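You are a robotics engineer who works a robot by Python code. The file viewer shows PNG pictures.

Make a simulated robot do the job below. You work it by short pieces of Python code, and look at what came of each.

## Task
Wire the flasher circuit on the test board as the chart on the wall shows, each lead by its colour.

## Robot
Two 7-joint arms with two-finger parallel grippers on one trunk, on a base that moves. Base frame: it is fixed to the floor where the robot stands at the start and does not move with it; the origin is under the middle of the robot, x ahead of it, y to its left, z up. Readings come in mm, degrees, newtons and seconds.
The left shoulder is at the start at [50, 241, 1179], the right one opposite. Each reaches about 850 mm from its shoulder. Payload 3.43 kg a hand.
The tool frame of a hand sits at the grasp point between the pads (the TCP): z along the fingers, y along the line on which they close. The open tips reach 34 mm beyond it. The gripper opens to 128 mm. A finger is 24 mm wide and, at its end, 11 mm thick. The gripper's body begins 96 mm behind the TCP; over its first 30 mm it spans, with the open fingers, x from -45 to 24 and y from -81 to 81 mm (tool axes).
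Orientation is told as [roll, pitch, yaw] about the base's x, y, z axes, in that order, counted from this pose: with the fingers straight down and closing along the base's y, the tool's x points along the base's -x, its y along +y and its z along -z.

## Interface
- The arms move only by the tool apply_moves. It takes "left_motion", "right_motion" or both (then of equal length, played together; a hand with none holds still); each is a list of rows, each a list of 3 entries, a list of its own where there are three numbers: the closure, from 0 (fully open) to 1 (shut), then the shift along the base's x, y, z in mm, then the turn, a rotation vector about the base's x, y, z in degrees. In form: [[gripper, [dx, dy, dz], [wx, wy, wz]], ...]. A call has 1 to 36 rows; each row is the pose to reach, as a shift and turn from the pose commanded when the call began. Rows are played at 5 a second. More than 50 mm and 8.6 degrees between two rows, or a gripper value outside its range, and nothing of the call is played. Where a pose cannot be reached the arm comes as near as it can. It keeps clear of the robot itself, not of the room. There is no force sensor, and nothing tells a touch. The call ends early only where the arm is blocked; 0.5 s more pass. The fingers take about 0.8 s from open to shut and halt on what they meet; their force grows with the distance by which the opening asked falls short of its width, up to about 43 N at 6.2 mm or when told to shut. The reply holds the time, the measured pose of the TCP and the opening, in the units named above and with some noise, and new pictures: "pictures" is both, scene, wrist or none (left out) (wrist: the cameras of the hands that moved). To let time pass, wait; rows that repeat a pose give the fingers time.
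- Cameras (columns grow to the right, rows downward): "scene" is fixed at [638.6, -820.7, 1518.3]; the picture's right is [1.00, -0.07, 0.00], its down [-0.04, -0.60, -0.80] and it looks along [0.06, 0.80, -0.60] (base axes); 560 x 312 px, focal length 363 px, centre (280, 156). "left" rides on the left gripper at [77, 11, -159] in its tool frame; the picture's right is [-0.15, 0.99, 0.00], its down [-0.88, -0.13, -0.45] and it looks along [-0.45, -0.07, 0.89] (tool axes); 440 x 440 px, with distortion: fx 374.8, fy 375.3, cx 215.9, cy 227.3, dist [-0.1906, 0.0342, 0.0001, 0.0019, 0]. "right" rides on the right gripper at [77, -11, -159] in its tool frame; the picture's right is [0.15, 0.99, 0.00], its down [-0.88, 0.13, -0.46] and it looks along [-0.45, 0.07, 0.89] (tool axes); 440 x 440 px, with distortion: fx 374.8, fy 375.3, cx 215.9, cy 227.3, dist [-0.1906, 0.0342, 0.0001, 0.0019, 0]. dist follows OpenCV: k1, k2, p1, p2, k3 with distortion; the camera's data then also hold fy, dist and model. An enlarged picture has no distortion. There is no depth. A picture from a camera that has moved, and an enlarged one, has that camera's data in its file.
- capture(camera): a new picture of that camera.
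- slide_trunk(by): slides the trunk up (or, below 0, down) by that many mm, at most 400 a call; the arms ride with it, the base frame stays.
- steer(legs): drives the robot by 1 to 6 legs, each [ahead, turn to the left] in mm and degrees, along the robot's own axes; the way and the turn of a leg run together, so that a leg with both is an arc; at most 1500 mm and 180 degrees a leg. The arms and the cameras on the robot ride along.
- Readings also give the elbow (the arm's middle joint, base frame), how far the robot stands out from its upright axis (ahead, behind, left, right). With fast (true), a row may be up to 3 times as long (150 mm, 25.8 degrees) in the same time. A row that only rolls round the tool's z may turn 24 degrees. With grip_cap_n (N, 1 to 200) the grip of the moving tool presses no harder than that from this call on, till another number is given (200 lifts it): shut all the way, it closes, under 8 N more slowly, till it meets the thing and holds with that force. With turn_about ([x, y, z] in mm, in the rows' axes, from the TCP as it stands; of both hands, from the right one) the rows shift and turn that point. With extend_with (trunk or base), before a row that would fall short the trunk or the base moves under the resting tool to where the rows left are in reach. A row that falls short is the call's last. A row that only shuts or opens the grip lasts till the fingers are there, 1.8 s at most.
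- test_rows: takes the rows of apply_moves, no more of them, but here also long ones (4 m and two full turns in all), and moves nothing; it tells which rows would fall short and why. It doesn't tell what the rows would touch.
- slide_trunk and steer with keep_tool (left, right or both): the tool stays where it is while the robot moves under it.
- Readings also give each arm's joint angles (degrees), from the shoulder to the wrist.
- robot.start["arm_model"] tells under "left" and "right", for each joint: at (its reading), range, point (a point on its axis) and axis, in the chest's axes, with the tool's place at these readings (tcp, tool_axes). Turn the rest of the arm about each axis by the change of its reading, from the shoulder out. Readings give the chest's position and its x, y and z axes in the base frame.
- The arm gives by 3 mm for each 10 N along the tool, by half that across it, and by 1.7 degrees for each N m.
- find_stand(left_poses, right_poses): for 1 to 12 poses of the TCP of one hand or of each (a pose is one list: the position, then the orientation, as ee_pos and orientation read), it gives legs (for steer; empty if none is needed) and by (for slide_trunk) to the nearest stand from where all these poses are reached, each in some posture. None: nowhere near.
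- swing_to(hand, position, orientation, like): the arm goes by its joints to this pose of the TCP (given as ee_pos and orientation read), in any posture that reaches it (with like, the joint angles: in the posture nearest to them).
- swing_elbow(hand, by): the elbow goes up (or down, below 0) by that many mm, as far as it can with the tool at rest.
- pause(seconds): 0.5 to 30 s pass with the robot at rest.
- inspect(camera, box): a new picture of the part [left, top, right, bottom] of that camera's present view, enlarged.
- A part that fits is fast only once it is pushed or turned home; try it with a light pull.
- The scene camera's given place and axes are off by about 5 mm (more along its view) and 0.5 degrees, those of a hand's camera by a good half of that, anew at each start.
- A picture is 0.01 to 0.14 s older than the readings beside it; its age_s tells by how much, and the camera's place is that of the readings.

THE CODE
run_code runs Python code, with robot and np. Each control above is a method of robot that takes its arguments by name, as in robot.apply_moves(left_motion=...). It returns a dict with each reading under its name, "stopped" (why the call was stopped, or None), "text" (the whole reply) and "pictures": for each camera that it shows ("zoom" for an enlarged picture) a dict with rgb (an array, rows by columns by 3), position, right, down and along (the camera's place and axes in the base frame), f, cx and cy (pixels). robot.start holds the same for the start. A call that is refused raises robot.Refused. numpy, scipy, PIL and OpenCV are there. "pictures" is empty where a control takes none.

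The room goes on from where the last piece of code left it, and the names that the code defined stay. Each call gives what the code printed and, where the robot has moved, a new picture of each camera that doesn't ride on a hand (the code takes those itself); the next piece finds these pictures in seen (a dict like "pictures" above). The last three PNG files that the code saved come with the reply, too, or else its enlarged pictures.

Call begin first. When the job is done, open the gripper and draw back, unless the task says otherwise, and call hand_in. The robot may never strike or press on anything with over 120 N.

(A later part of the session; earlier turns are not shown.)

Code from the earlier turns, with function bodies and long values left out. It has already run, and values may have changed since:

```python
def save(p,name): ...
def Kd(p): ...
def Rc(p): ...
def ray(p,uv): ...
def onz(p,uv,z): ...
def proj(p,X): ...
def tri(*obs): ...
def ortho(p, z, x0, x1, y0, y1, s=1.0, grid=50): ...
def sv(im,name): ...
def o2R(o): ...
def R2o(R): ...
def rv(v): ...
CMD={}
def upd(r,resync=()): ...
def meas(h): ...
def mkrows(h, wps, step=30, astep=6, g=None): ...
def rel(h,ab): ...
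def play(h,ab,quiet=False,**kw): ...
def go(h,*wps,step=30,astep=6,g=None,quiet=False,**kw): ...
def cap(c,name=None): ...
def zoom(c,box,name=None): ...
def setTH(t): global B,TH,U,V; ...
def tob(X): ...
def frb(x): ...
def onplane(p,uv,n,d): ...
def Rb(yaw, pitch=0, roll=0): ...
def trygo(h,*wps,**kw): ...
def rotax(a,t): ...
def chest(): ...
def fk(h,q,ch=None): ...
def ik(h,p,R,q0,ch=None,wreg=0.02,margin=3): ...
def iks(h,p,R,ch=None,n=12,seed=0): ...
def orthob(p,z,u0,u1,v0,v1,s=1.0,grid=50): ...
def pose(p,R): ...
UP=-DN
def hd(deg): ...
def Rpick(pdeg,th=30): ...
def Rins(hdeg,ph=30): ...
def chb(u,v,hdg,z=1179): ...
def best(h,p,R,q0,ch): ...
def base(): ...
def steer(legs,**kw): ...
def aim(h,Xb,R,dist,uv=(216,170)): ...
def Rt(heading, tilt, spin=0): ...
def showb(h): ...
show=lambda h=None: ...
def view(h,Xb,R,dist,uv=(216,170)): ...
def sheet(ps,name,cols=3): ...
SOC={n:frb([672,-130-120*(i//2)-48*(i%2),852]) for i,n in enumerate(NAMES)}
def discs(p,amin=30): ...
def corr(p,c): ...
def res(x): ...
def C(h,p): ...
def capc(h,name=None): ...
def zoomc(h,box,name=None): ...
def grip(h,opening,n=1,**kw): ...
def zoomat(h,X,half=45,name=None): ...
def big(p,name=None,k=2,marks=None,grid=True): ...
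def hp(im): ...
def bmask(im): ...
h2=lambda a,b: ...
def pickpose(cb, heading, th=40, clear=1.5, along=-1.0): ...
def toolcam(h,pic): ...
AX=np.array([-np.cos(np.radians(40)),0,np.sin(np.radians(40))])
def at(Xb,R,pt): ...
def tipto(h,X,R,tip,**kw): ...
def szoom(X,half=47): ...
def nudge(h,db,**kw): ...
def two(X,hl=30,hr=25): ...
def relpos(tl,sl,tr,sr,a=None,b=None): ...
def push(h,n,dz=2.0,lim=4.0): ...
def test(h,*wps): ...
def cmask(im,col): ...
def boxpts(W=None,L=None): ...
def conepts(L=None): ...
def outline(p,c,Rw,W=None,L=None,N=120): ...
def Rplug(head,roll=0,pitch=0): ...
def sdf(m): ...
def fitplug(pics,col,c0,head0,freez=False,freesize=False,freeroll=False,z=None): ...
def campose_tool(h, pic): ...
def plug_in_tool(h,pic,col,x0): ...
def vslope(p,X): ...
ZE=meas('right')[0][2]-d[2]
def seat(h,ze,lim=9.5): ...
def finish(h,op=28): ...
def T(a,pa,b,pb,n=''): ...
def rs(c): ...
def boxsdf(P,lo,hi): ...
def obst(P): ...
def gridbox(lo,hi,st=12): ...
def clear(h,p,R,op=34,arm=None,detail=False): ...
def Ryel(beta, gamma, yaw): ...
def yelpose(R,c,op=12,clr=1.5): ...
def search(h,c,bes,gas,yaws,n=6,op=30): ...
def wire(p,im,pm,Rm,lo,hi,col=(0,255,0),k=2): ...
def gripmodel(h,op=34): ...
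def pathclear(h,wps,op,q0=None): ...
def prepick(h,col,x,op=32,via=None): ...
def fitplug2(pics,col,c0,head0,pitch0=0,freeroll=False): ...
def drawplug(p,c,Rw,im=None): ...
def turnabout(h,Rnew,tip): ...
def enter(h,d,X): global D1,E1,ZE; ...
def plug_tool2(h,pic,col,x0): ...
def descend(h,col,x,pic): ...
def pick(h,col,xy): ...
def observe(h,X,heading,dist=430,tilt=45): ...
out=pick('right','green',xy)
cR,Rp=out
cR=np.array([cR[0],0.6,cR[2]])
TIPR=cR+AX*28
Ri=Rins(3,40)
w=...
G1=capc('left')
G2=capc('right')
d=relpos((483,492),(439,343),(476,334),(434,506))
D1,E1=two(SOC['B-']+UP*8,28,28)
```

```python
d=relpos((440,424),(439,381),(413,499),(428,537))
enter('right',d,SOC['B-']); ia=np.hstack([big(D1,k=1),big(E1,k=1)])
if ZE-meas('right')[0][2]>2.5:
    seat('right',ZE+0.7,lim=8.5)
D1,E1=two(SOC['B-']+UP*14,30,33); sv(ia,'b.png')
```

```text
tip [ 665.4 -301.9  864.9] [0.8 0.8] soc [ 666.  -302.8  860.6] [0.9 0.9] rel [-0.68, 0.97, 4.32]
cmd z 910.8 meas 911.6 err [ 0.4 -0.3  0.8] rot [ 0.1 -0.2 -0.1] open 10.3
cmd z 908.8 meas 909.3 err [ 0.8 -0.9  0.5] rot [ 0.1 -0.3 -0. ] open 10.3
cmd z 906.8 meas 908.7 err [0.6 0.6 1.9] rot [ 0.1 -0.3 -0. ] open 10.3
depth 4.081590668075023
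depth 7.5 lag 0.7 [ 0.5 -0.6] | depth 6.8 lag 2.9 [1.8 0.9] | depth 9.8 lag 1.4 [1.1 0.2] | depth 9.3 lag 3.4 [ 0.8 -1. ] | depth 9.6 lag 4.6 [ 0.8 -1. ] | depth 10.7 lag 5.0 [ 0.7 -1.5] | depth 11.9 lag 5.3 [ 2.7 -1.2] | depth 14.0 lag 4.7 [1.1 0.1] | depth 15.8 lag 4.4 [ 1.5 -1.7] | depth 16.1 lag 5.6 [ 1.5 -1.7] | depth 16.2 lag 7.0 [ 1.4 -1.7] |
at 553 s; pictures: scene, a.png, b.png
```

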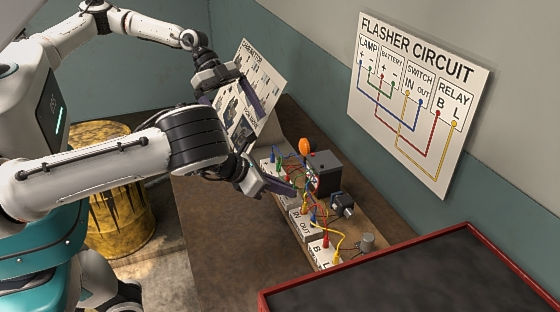

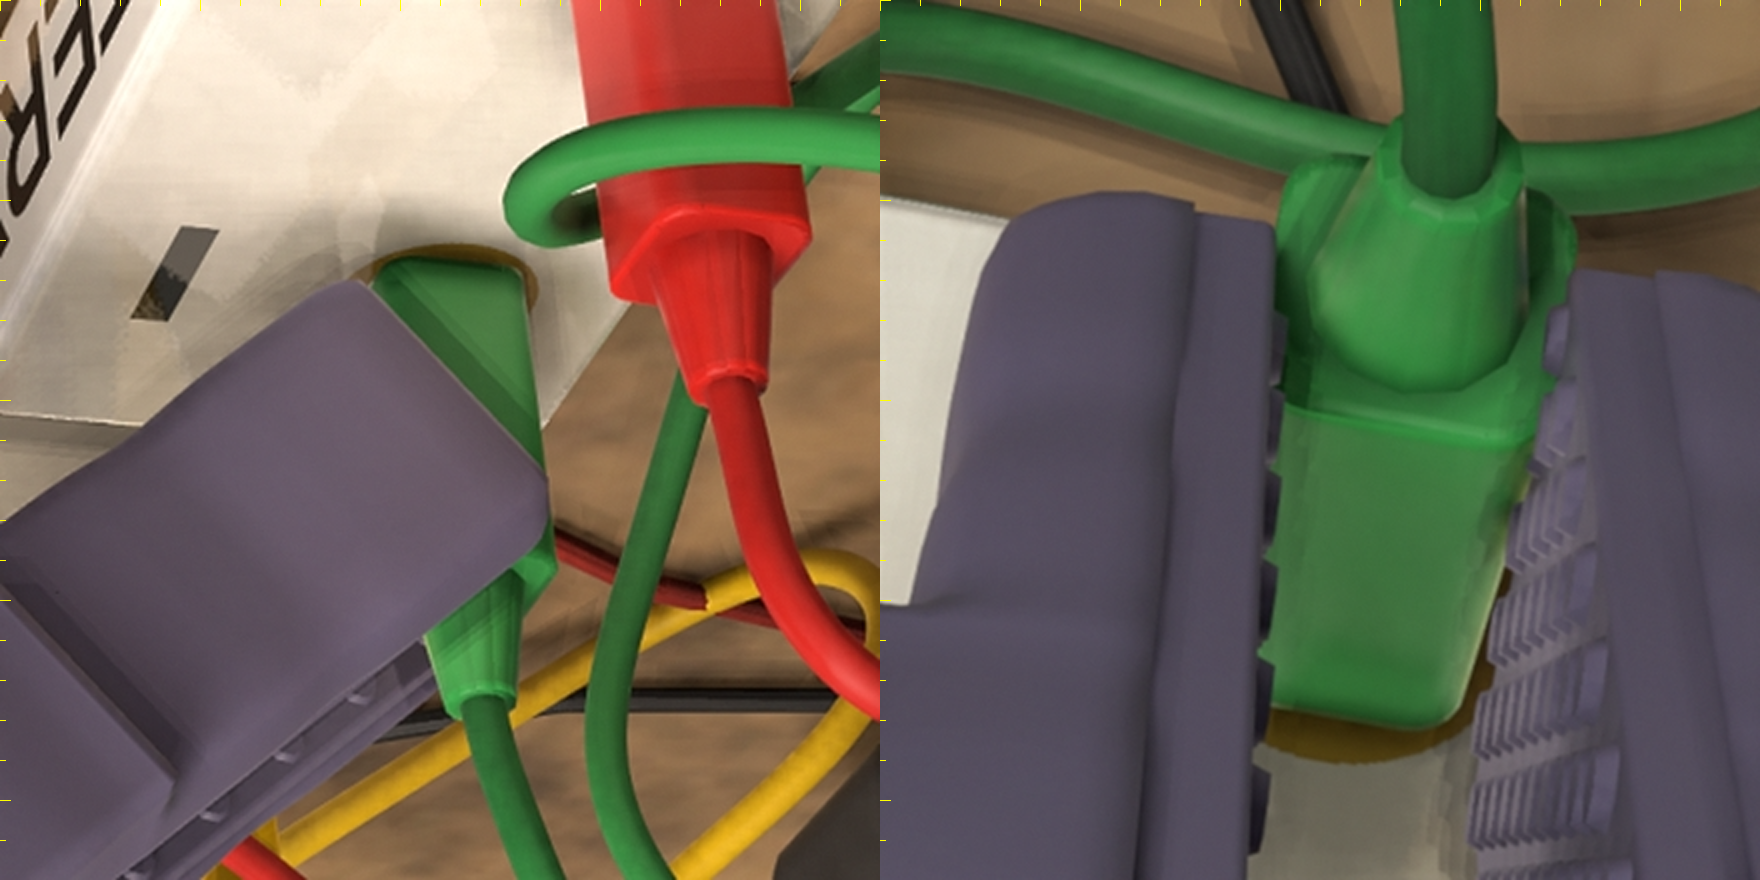

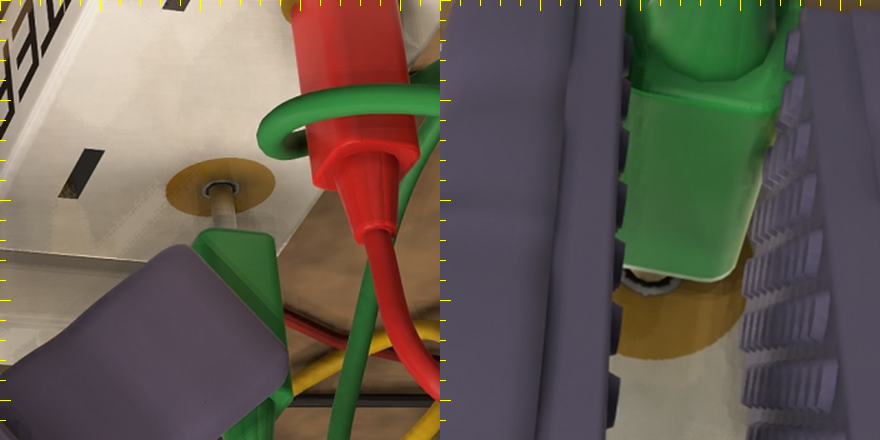

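```python
finish('right')
p,R=CMD['right']; go('right',(p+frb([-40,0,50]),R),step=20,quiet=True)
grip('right',128,quiet=True)
for x_ in [(frb([540,-90,1080]),Rt(-60,40,-310)),(frb([480,-20,1110]),Rt(-30,22,-210)),(frb([420,20,1120]),Rt(0,10,-110))]:
    if not trygo('left',x_,astep=8,quiet=True): break
for x_ in [(frb([520,-340,1030]),Rt(0,30,140)),(frb([470,-340,1040]),Rt(0,25,50)),(frb([450,-338,1010]),Rt(0,42,0))]:
    if not trygo('right',x_,astep=8,quiet=True): break
show()
robot.pause(seconds=3)
ims=[]
for a_,b_ in (('L+','L-'),('B+','B-'),('IN','OUT'),('RB','RL')):
    z=zoomat('right',(SOC[a_]+SOC[b_])/2+UP*8,62); ims.append(np.ascontiguousarray(big(z,grid=False)[::-1,::-1]))
sheet(ims,'a.png',2)
sv(np.ascontiguousarray(big(capc('right'),grid=False)[::-1,::-1]),'b.png')
```

```text
pull 2 mm: tool rose 1.2
right bench [ 600.4 -308.8  927.3] z-axis [0.763, 0.038, -0.645] open 28.2 err [ 1.  -1.8  1.1] q [ 107.    8. -130.  107. -141.   64.  122.] elbow [ 403. -547. 1272.]
left bench [ 419.4   19.2 1121.3] z-axis [0.17, -0.001, -0.985] open 128.0 err [-0.3 -0.9  1.3] q [122.  70. -93. 124. -74. 100. -16.] elbow [ 205.  248. 1262.]
right bench [ 450.2 -338.7 1011.6] z-axis [0.669, 0.001, -0.743] open 128.1 err [ 0.4 -0.6  1.6] q [ 137.    4. -128.  136. -116.   61.  -44.] elbow [ 322. -527. 1419.]
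at 575 s; pictures: scene, a.png, b.png
```

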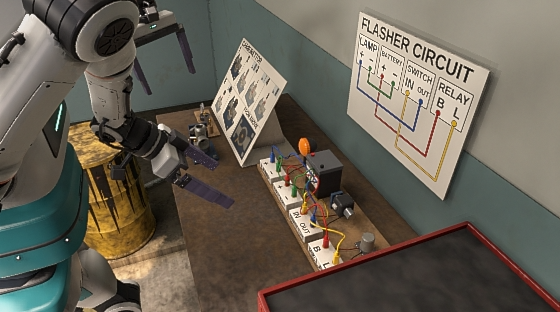

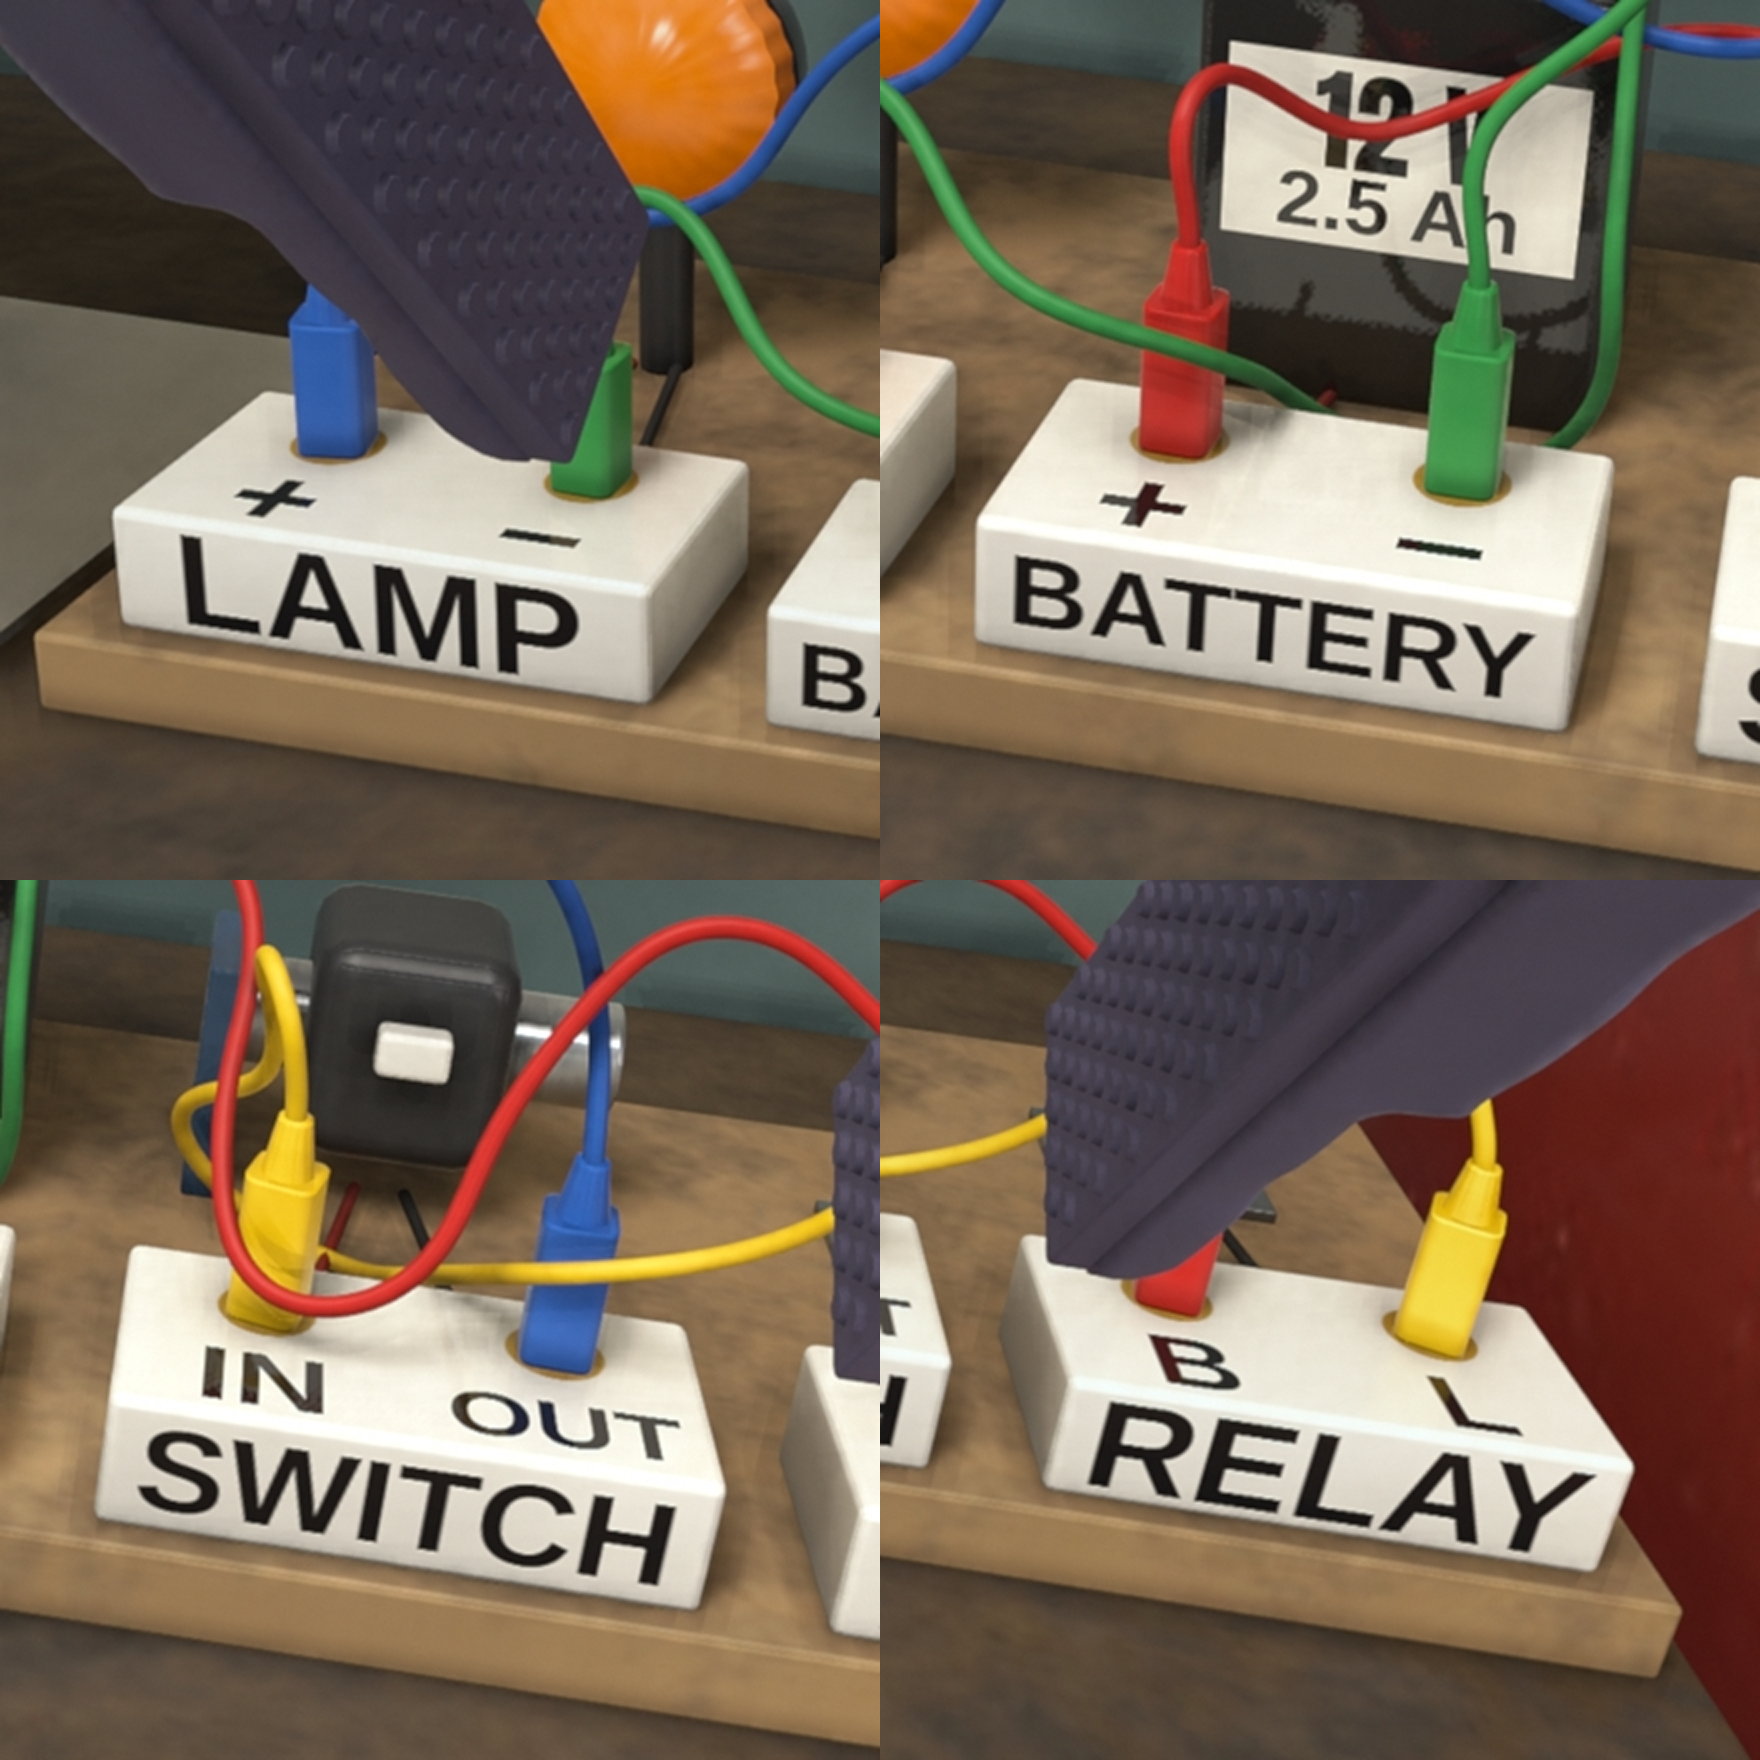

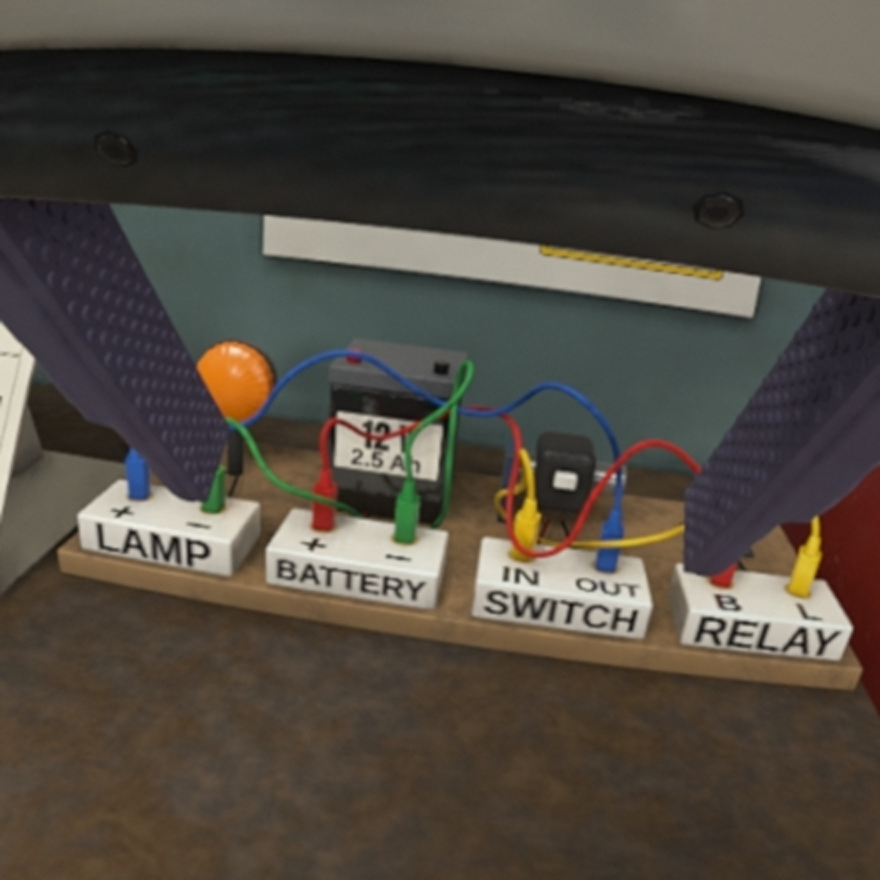

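```python
import inspect
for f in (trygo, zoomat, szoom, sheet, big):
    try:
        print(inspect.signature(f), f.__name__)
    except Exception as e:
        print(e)
print(SOC)
r = robot.capture(camera='right')
from PIL import Image
Image.fromarray(r['pictures']['right']['rgb']).resize((880,880), Image.LANCZOS).save('final_right.png')
print(r['text'][:1500])
```

```text
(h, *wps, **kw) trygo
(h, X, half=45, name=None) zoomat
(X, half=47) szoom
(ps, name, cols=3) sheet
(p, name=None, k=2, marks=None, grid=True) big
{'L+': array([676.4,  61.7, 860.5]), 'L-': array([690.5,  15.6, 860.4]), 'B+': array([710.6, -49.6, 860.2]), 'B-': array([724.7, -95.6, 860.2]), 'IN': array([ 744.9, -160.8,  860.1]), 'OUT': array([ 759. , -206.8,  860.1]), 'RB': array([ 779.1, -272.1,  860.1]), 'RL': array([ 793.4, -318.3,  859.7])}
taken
at 575 s; pictures: final_right.png
```

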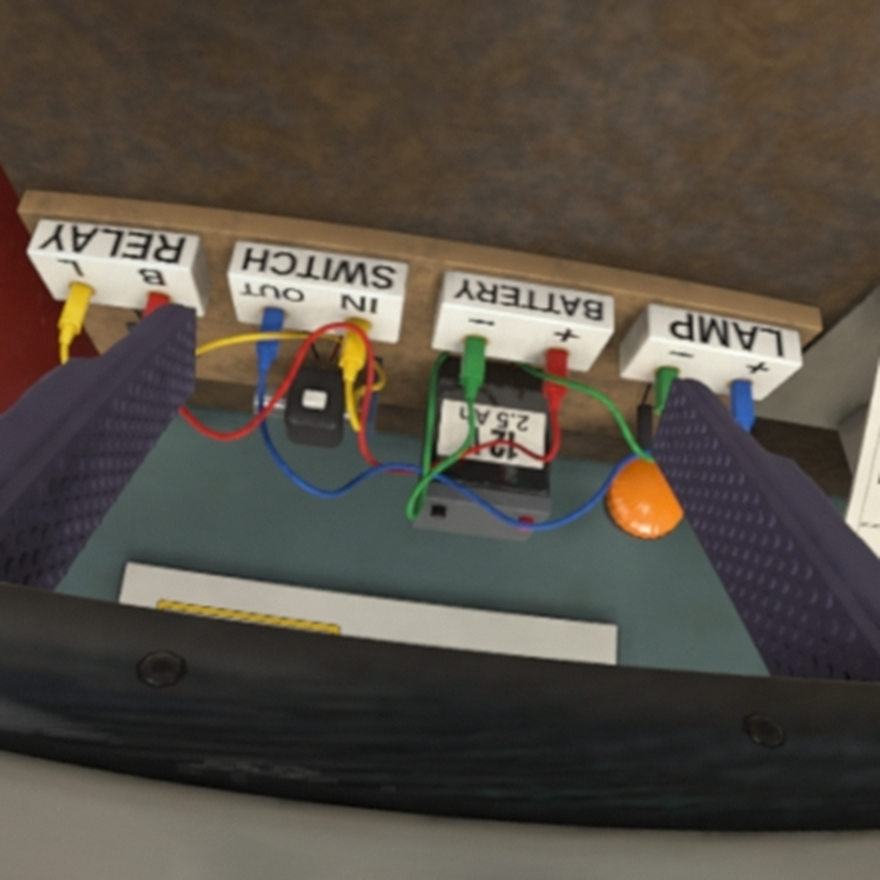

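```python
def zz(box,name):
    r = robot.inspect(camera='right', box=box)
    p = r['pictures']['zoom']['rgb']
    im = Image.fromarray(p).rotate(180)
    im = im.resize((880, int(880*im.size[1]/im.size[0])), Image.LANCZOS)
    im.save(name)
zz([215,130,305,220],'z_bat.png')
zz([110,115,210,215],'z_sw.png')
```

```text
at 575 s; pictures: z_bat.png, z_sw.png
```

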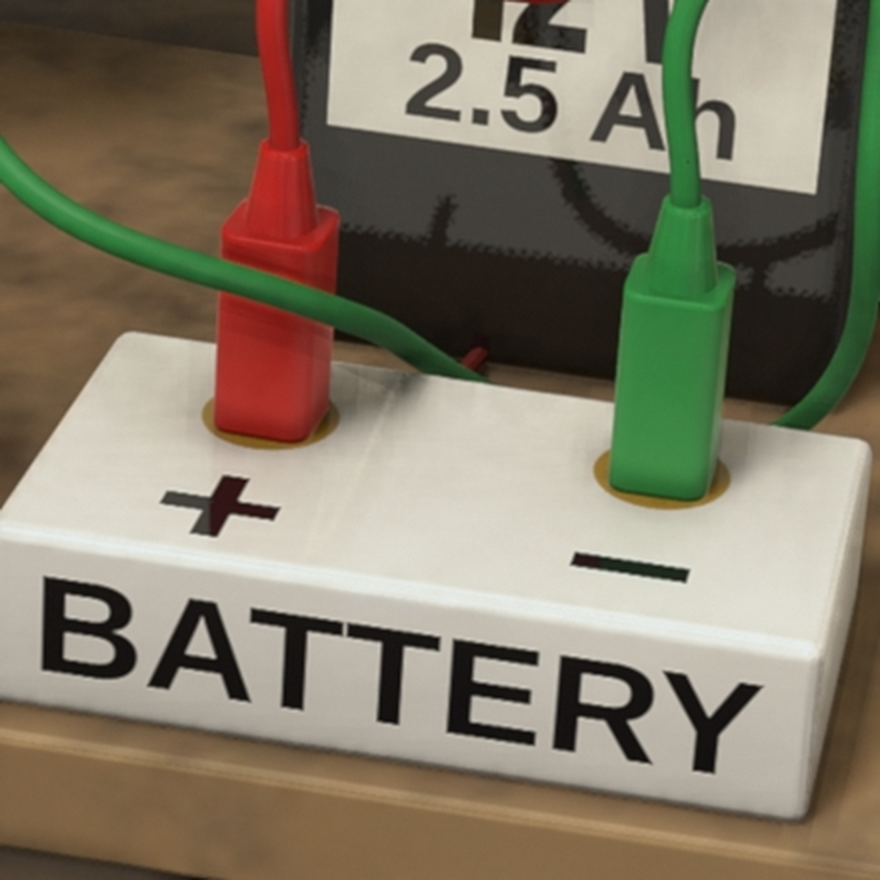

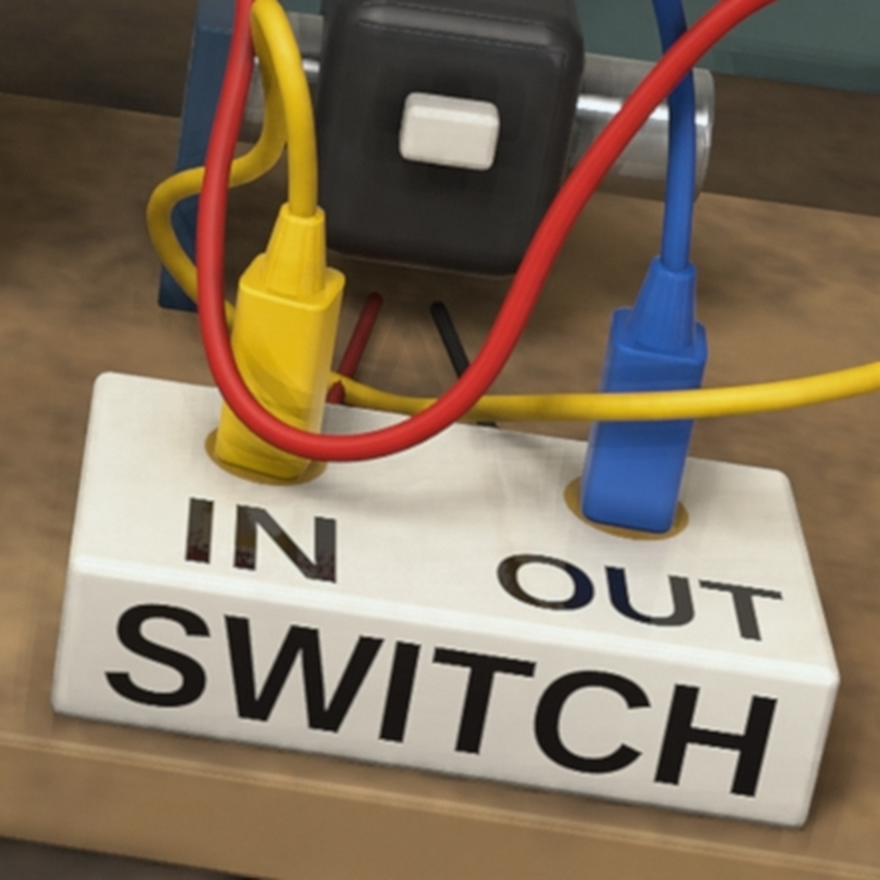

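```python
res = trygo('right',(frb([430,-420,1100]),Rt(0,15,20)),astep=8)
r = robot.pause(seconds=1.5)
print(r['text'][:1200])
r = robot.capture(camera='scene')
Image.fromarray(r['pictures']['scene']['rgb']).resize((1120,624), Image.LANCZOS).save('final_scene.png')
```

```text
right bench [ 430.9 -419.9 1100.3] z-axis [0.259, 0.005, -0.966] open 128.1 err [0.9 0.3 0.3] q [ 145.   36. -122.  126.  -66.   68.  -85.] elbow [ 257. -690. 1407.]
time_s: 578.4
left_ee_pos: [395.6, 141.1, 1121.1]
left_orientation: [-9.2, 3.4, 126.7]
left_opening: 128.0
left_joint angles: [121.9, 70.6, -93.3, 123.7, -74.1, 100.3, -15.6]
left_elbow: [121.7, 296.6, 1260.0]
right_ee_pos: [535.3, -275.5, 1100.0]
right_orientation: [5.4, -14.1, -3.5]
right_opening: 128.1
right_joint angles: [145.3, 36.1, -122.2, 125.7, -66.1, 67.9, -84.4]
right_elbow: [449.8, -584.7, 1408.5]
trunk travel left (down, up): [-370.0, 32.0]
robot x, y, heading: [128.1, -253.0, 16.9]
stands out: [448.0, 280.0, 589.0, 480.0]
chest position: [130.7, -252.2, 1198.2]
chest axes: [[0.9562, 0.2927, 0.0], [-0.2927, 0.9562, 0.0], [0.0, 0.0, 1.0]]
at 578 s; pictures: scene, final_scene.png
```

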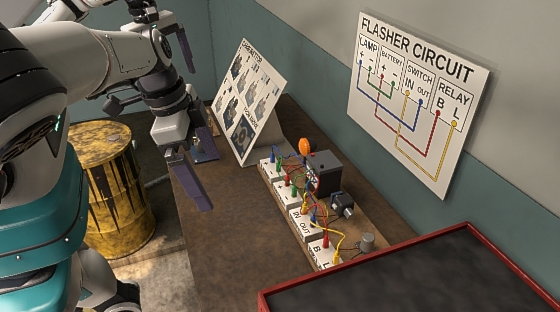

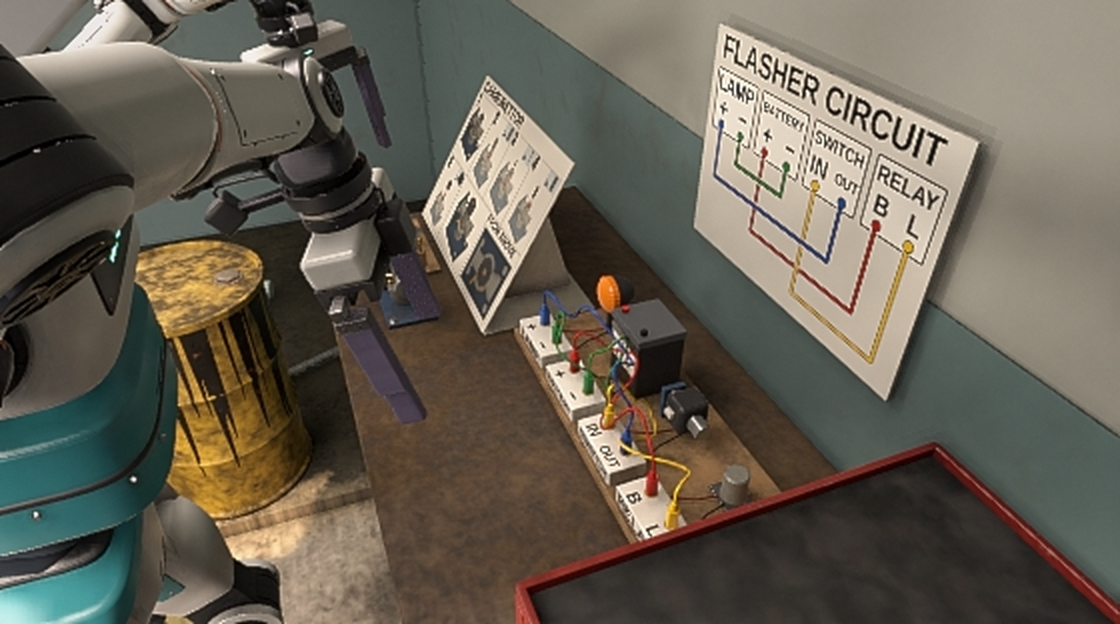

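Request:
hand_in()

```text
Handed in.
```

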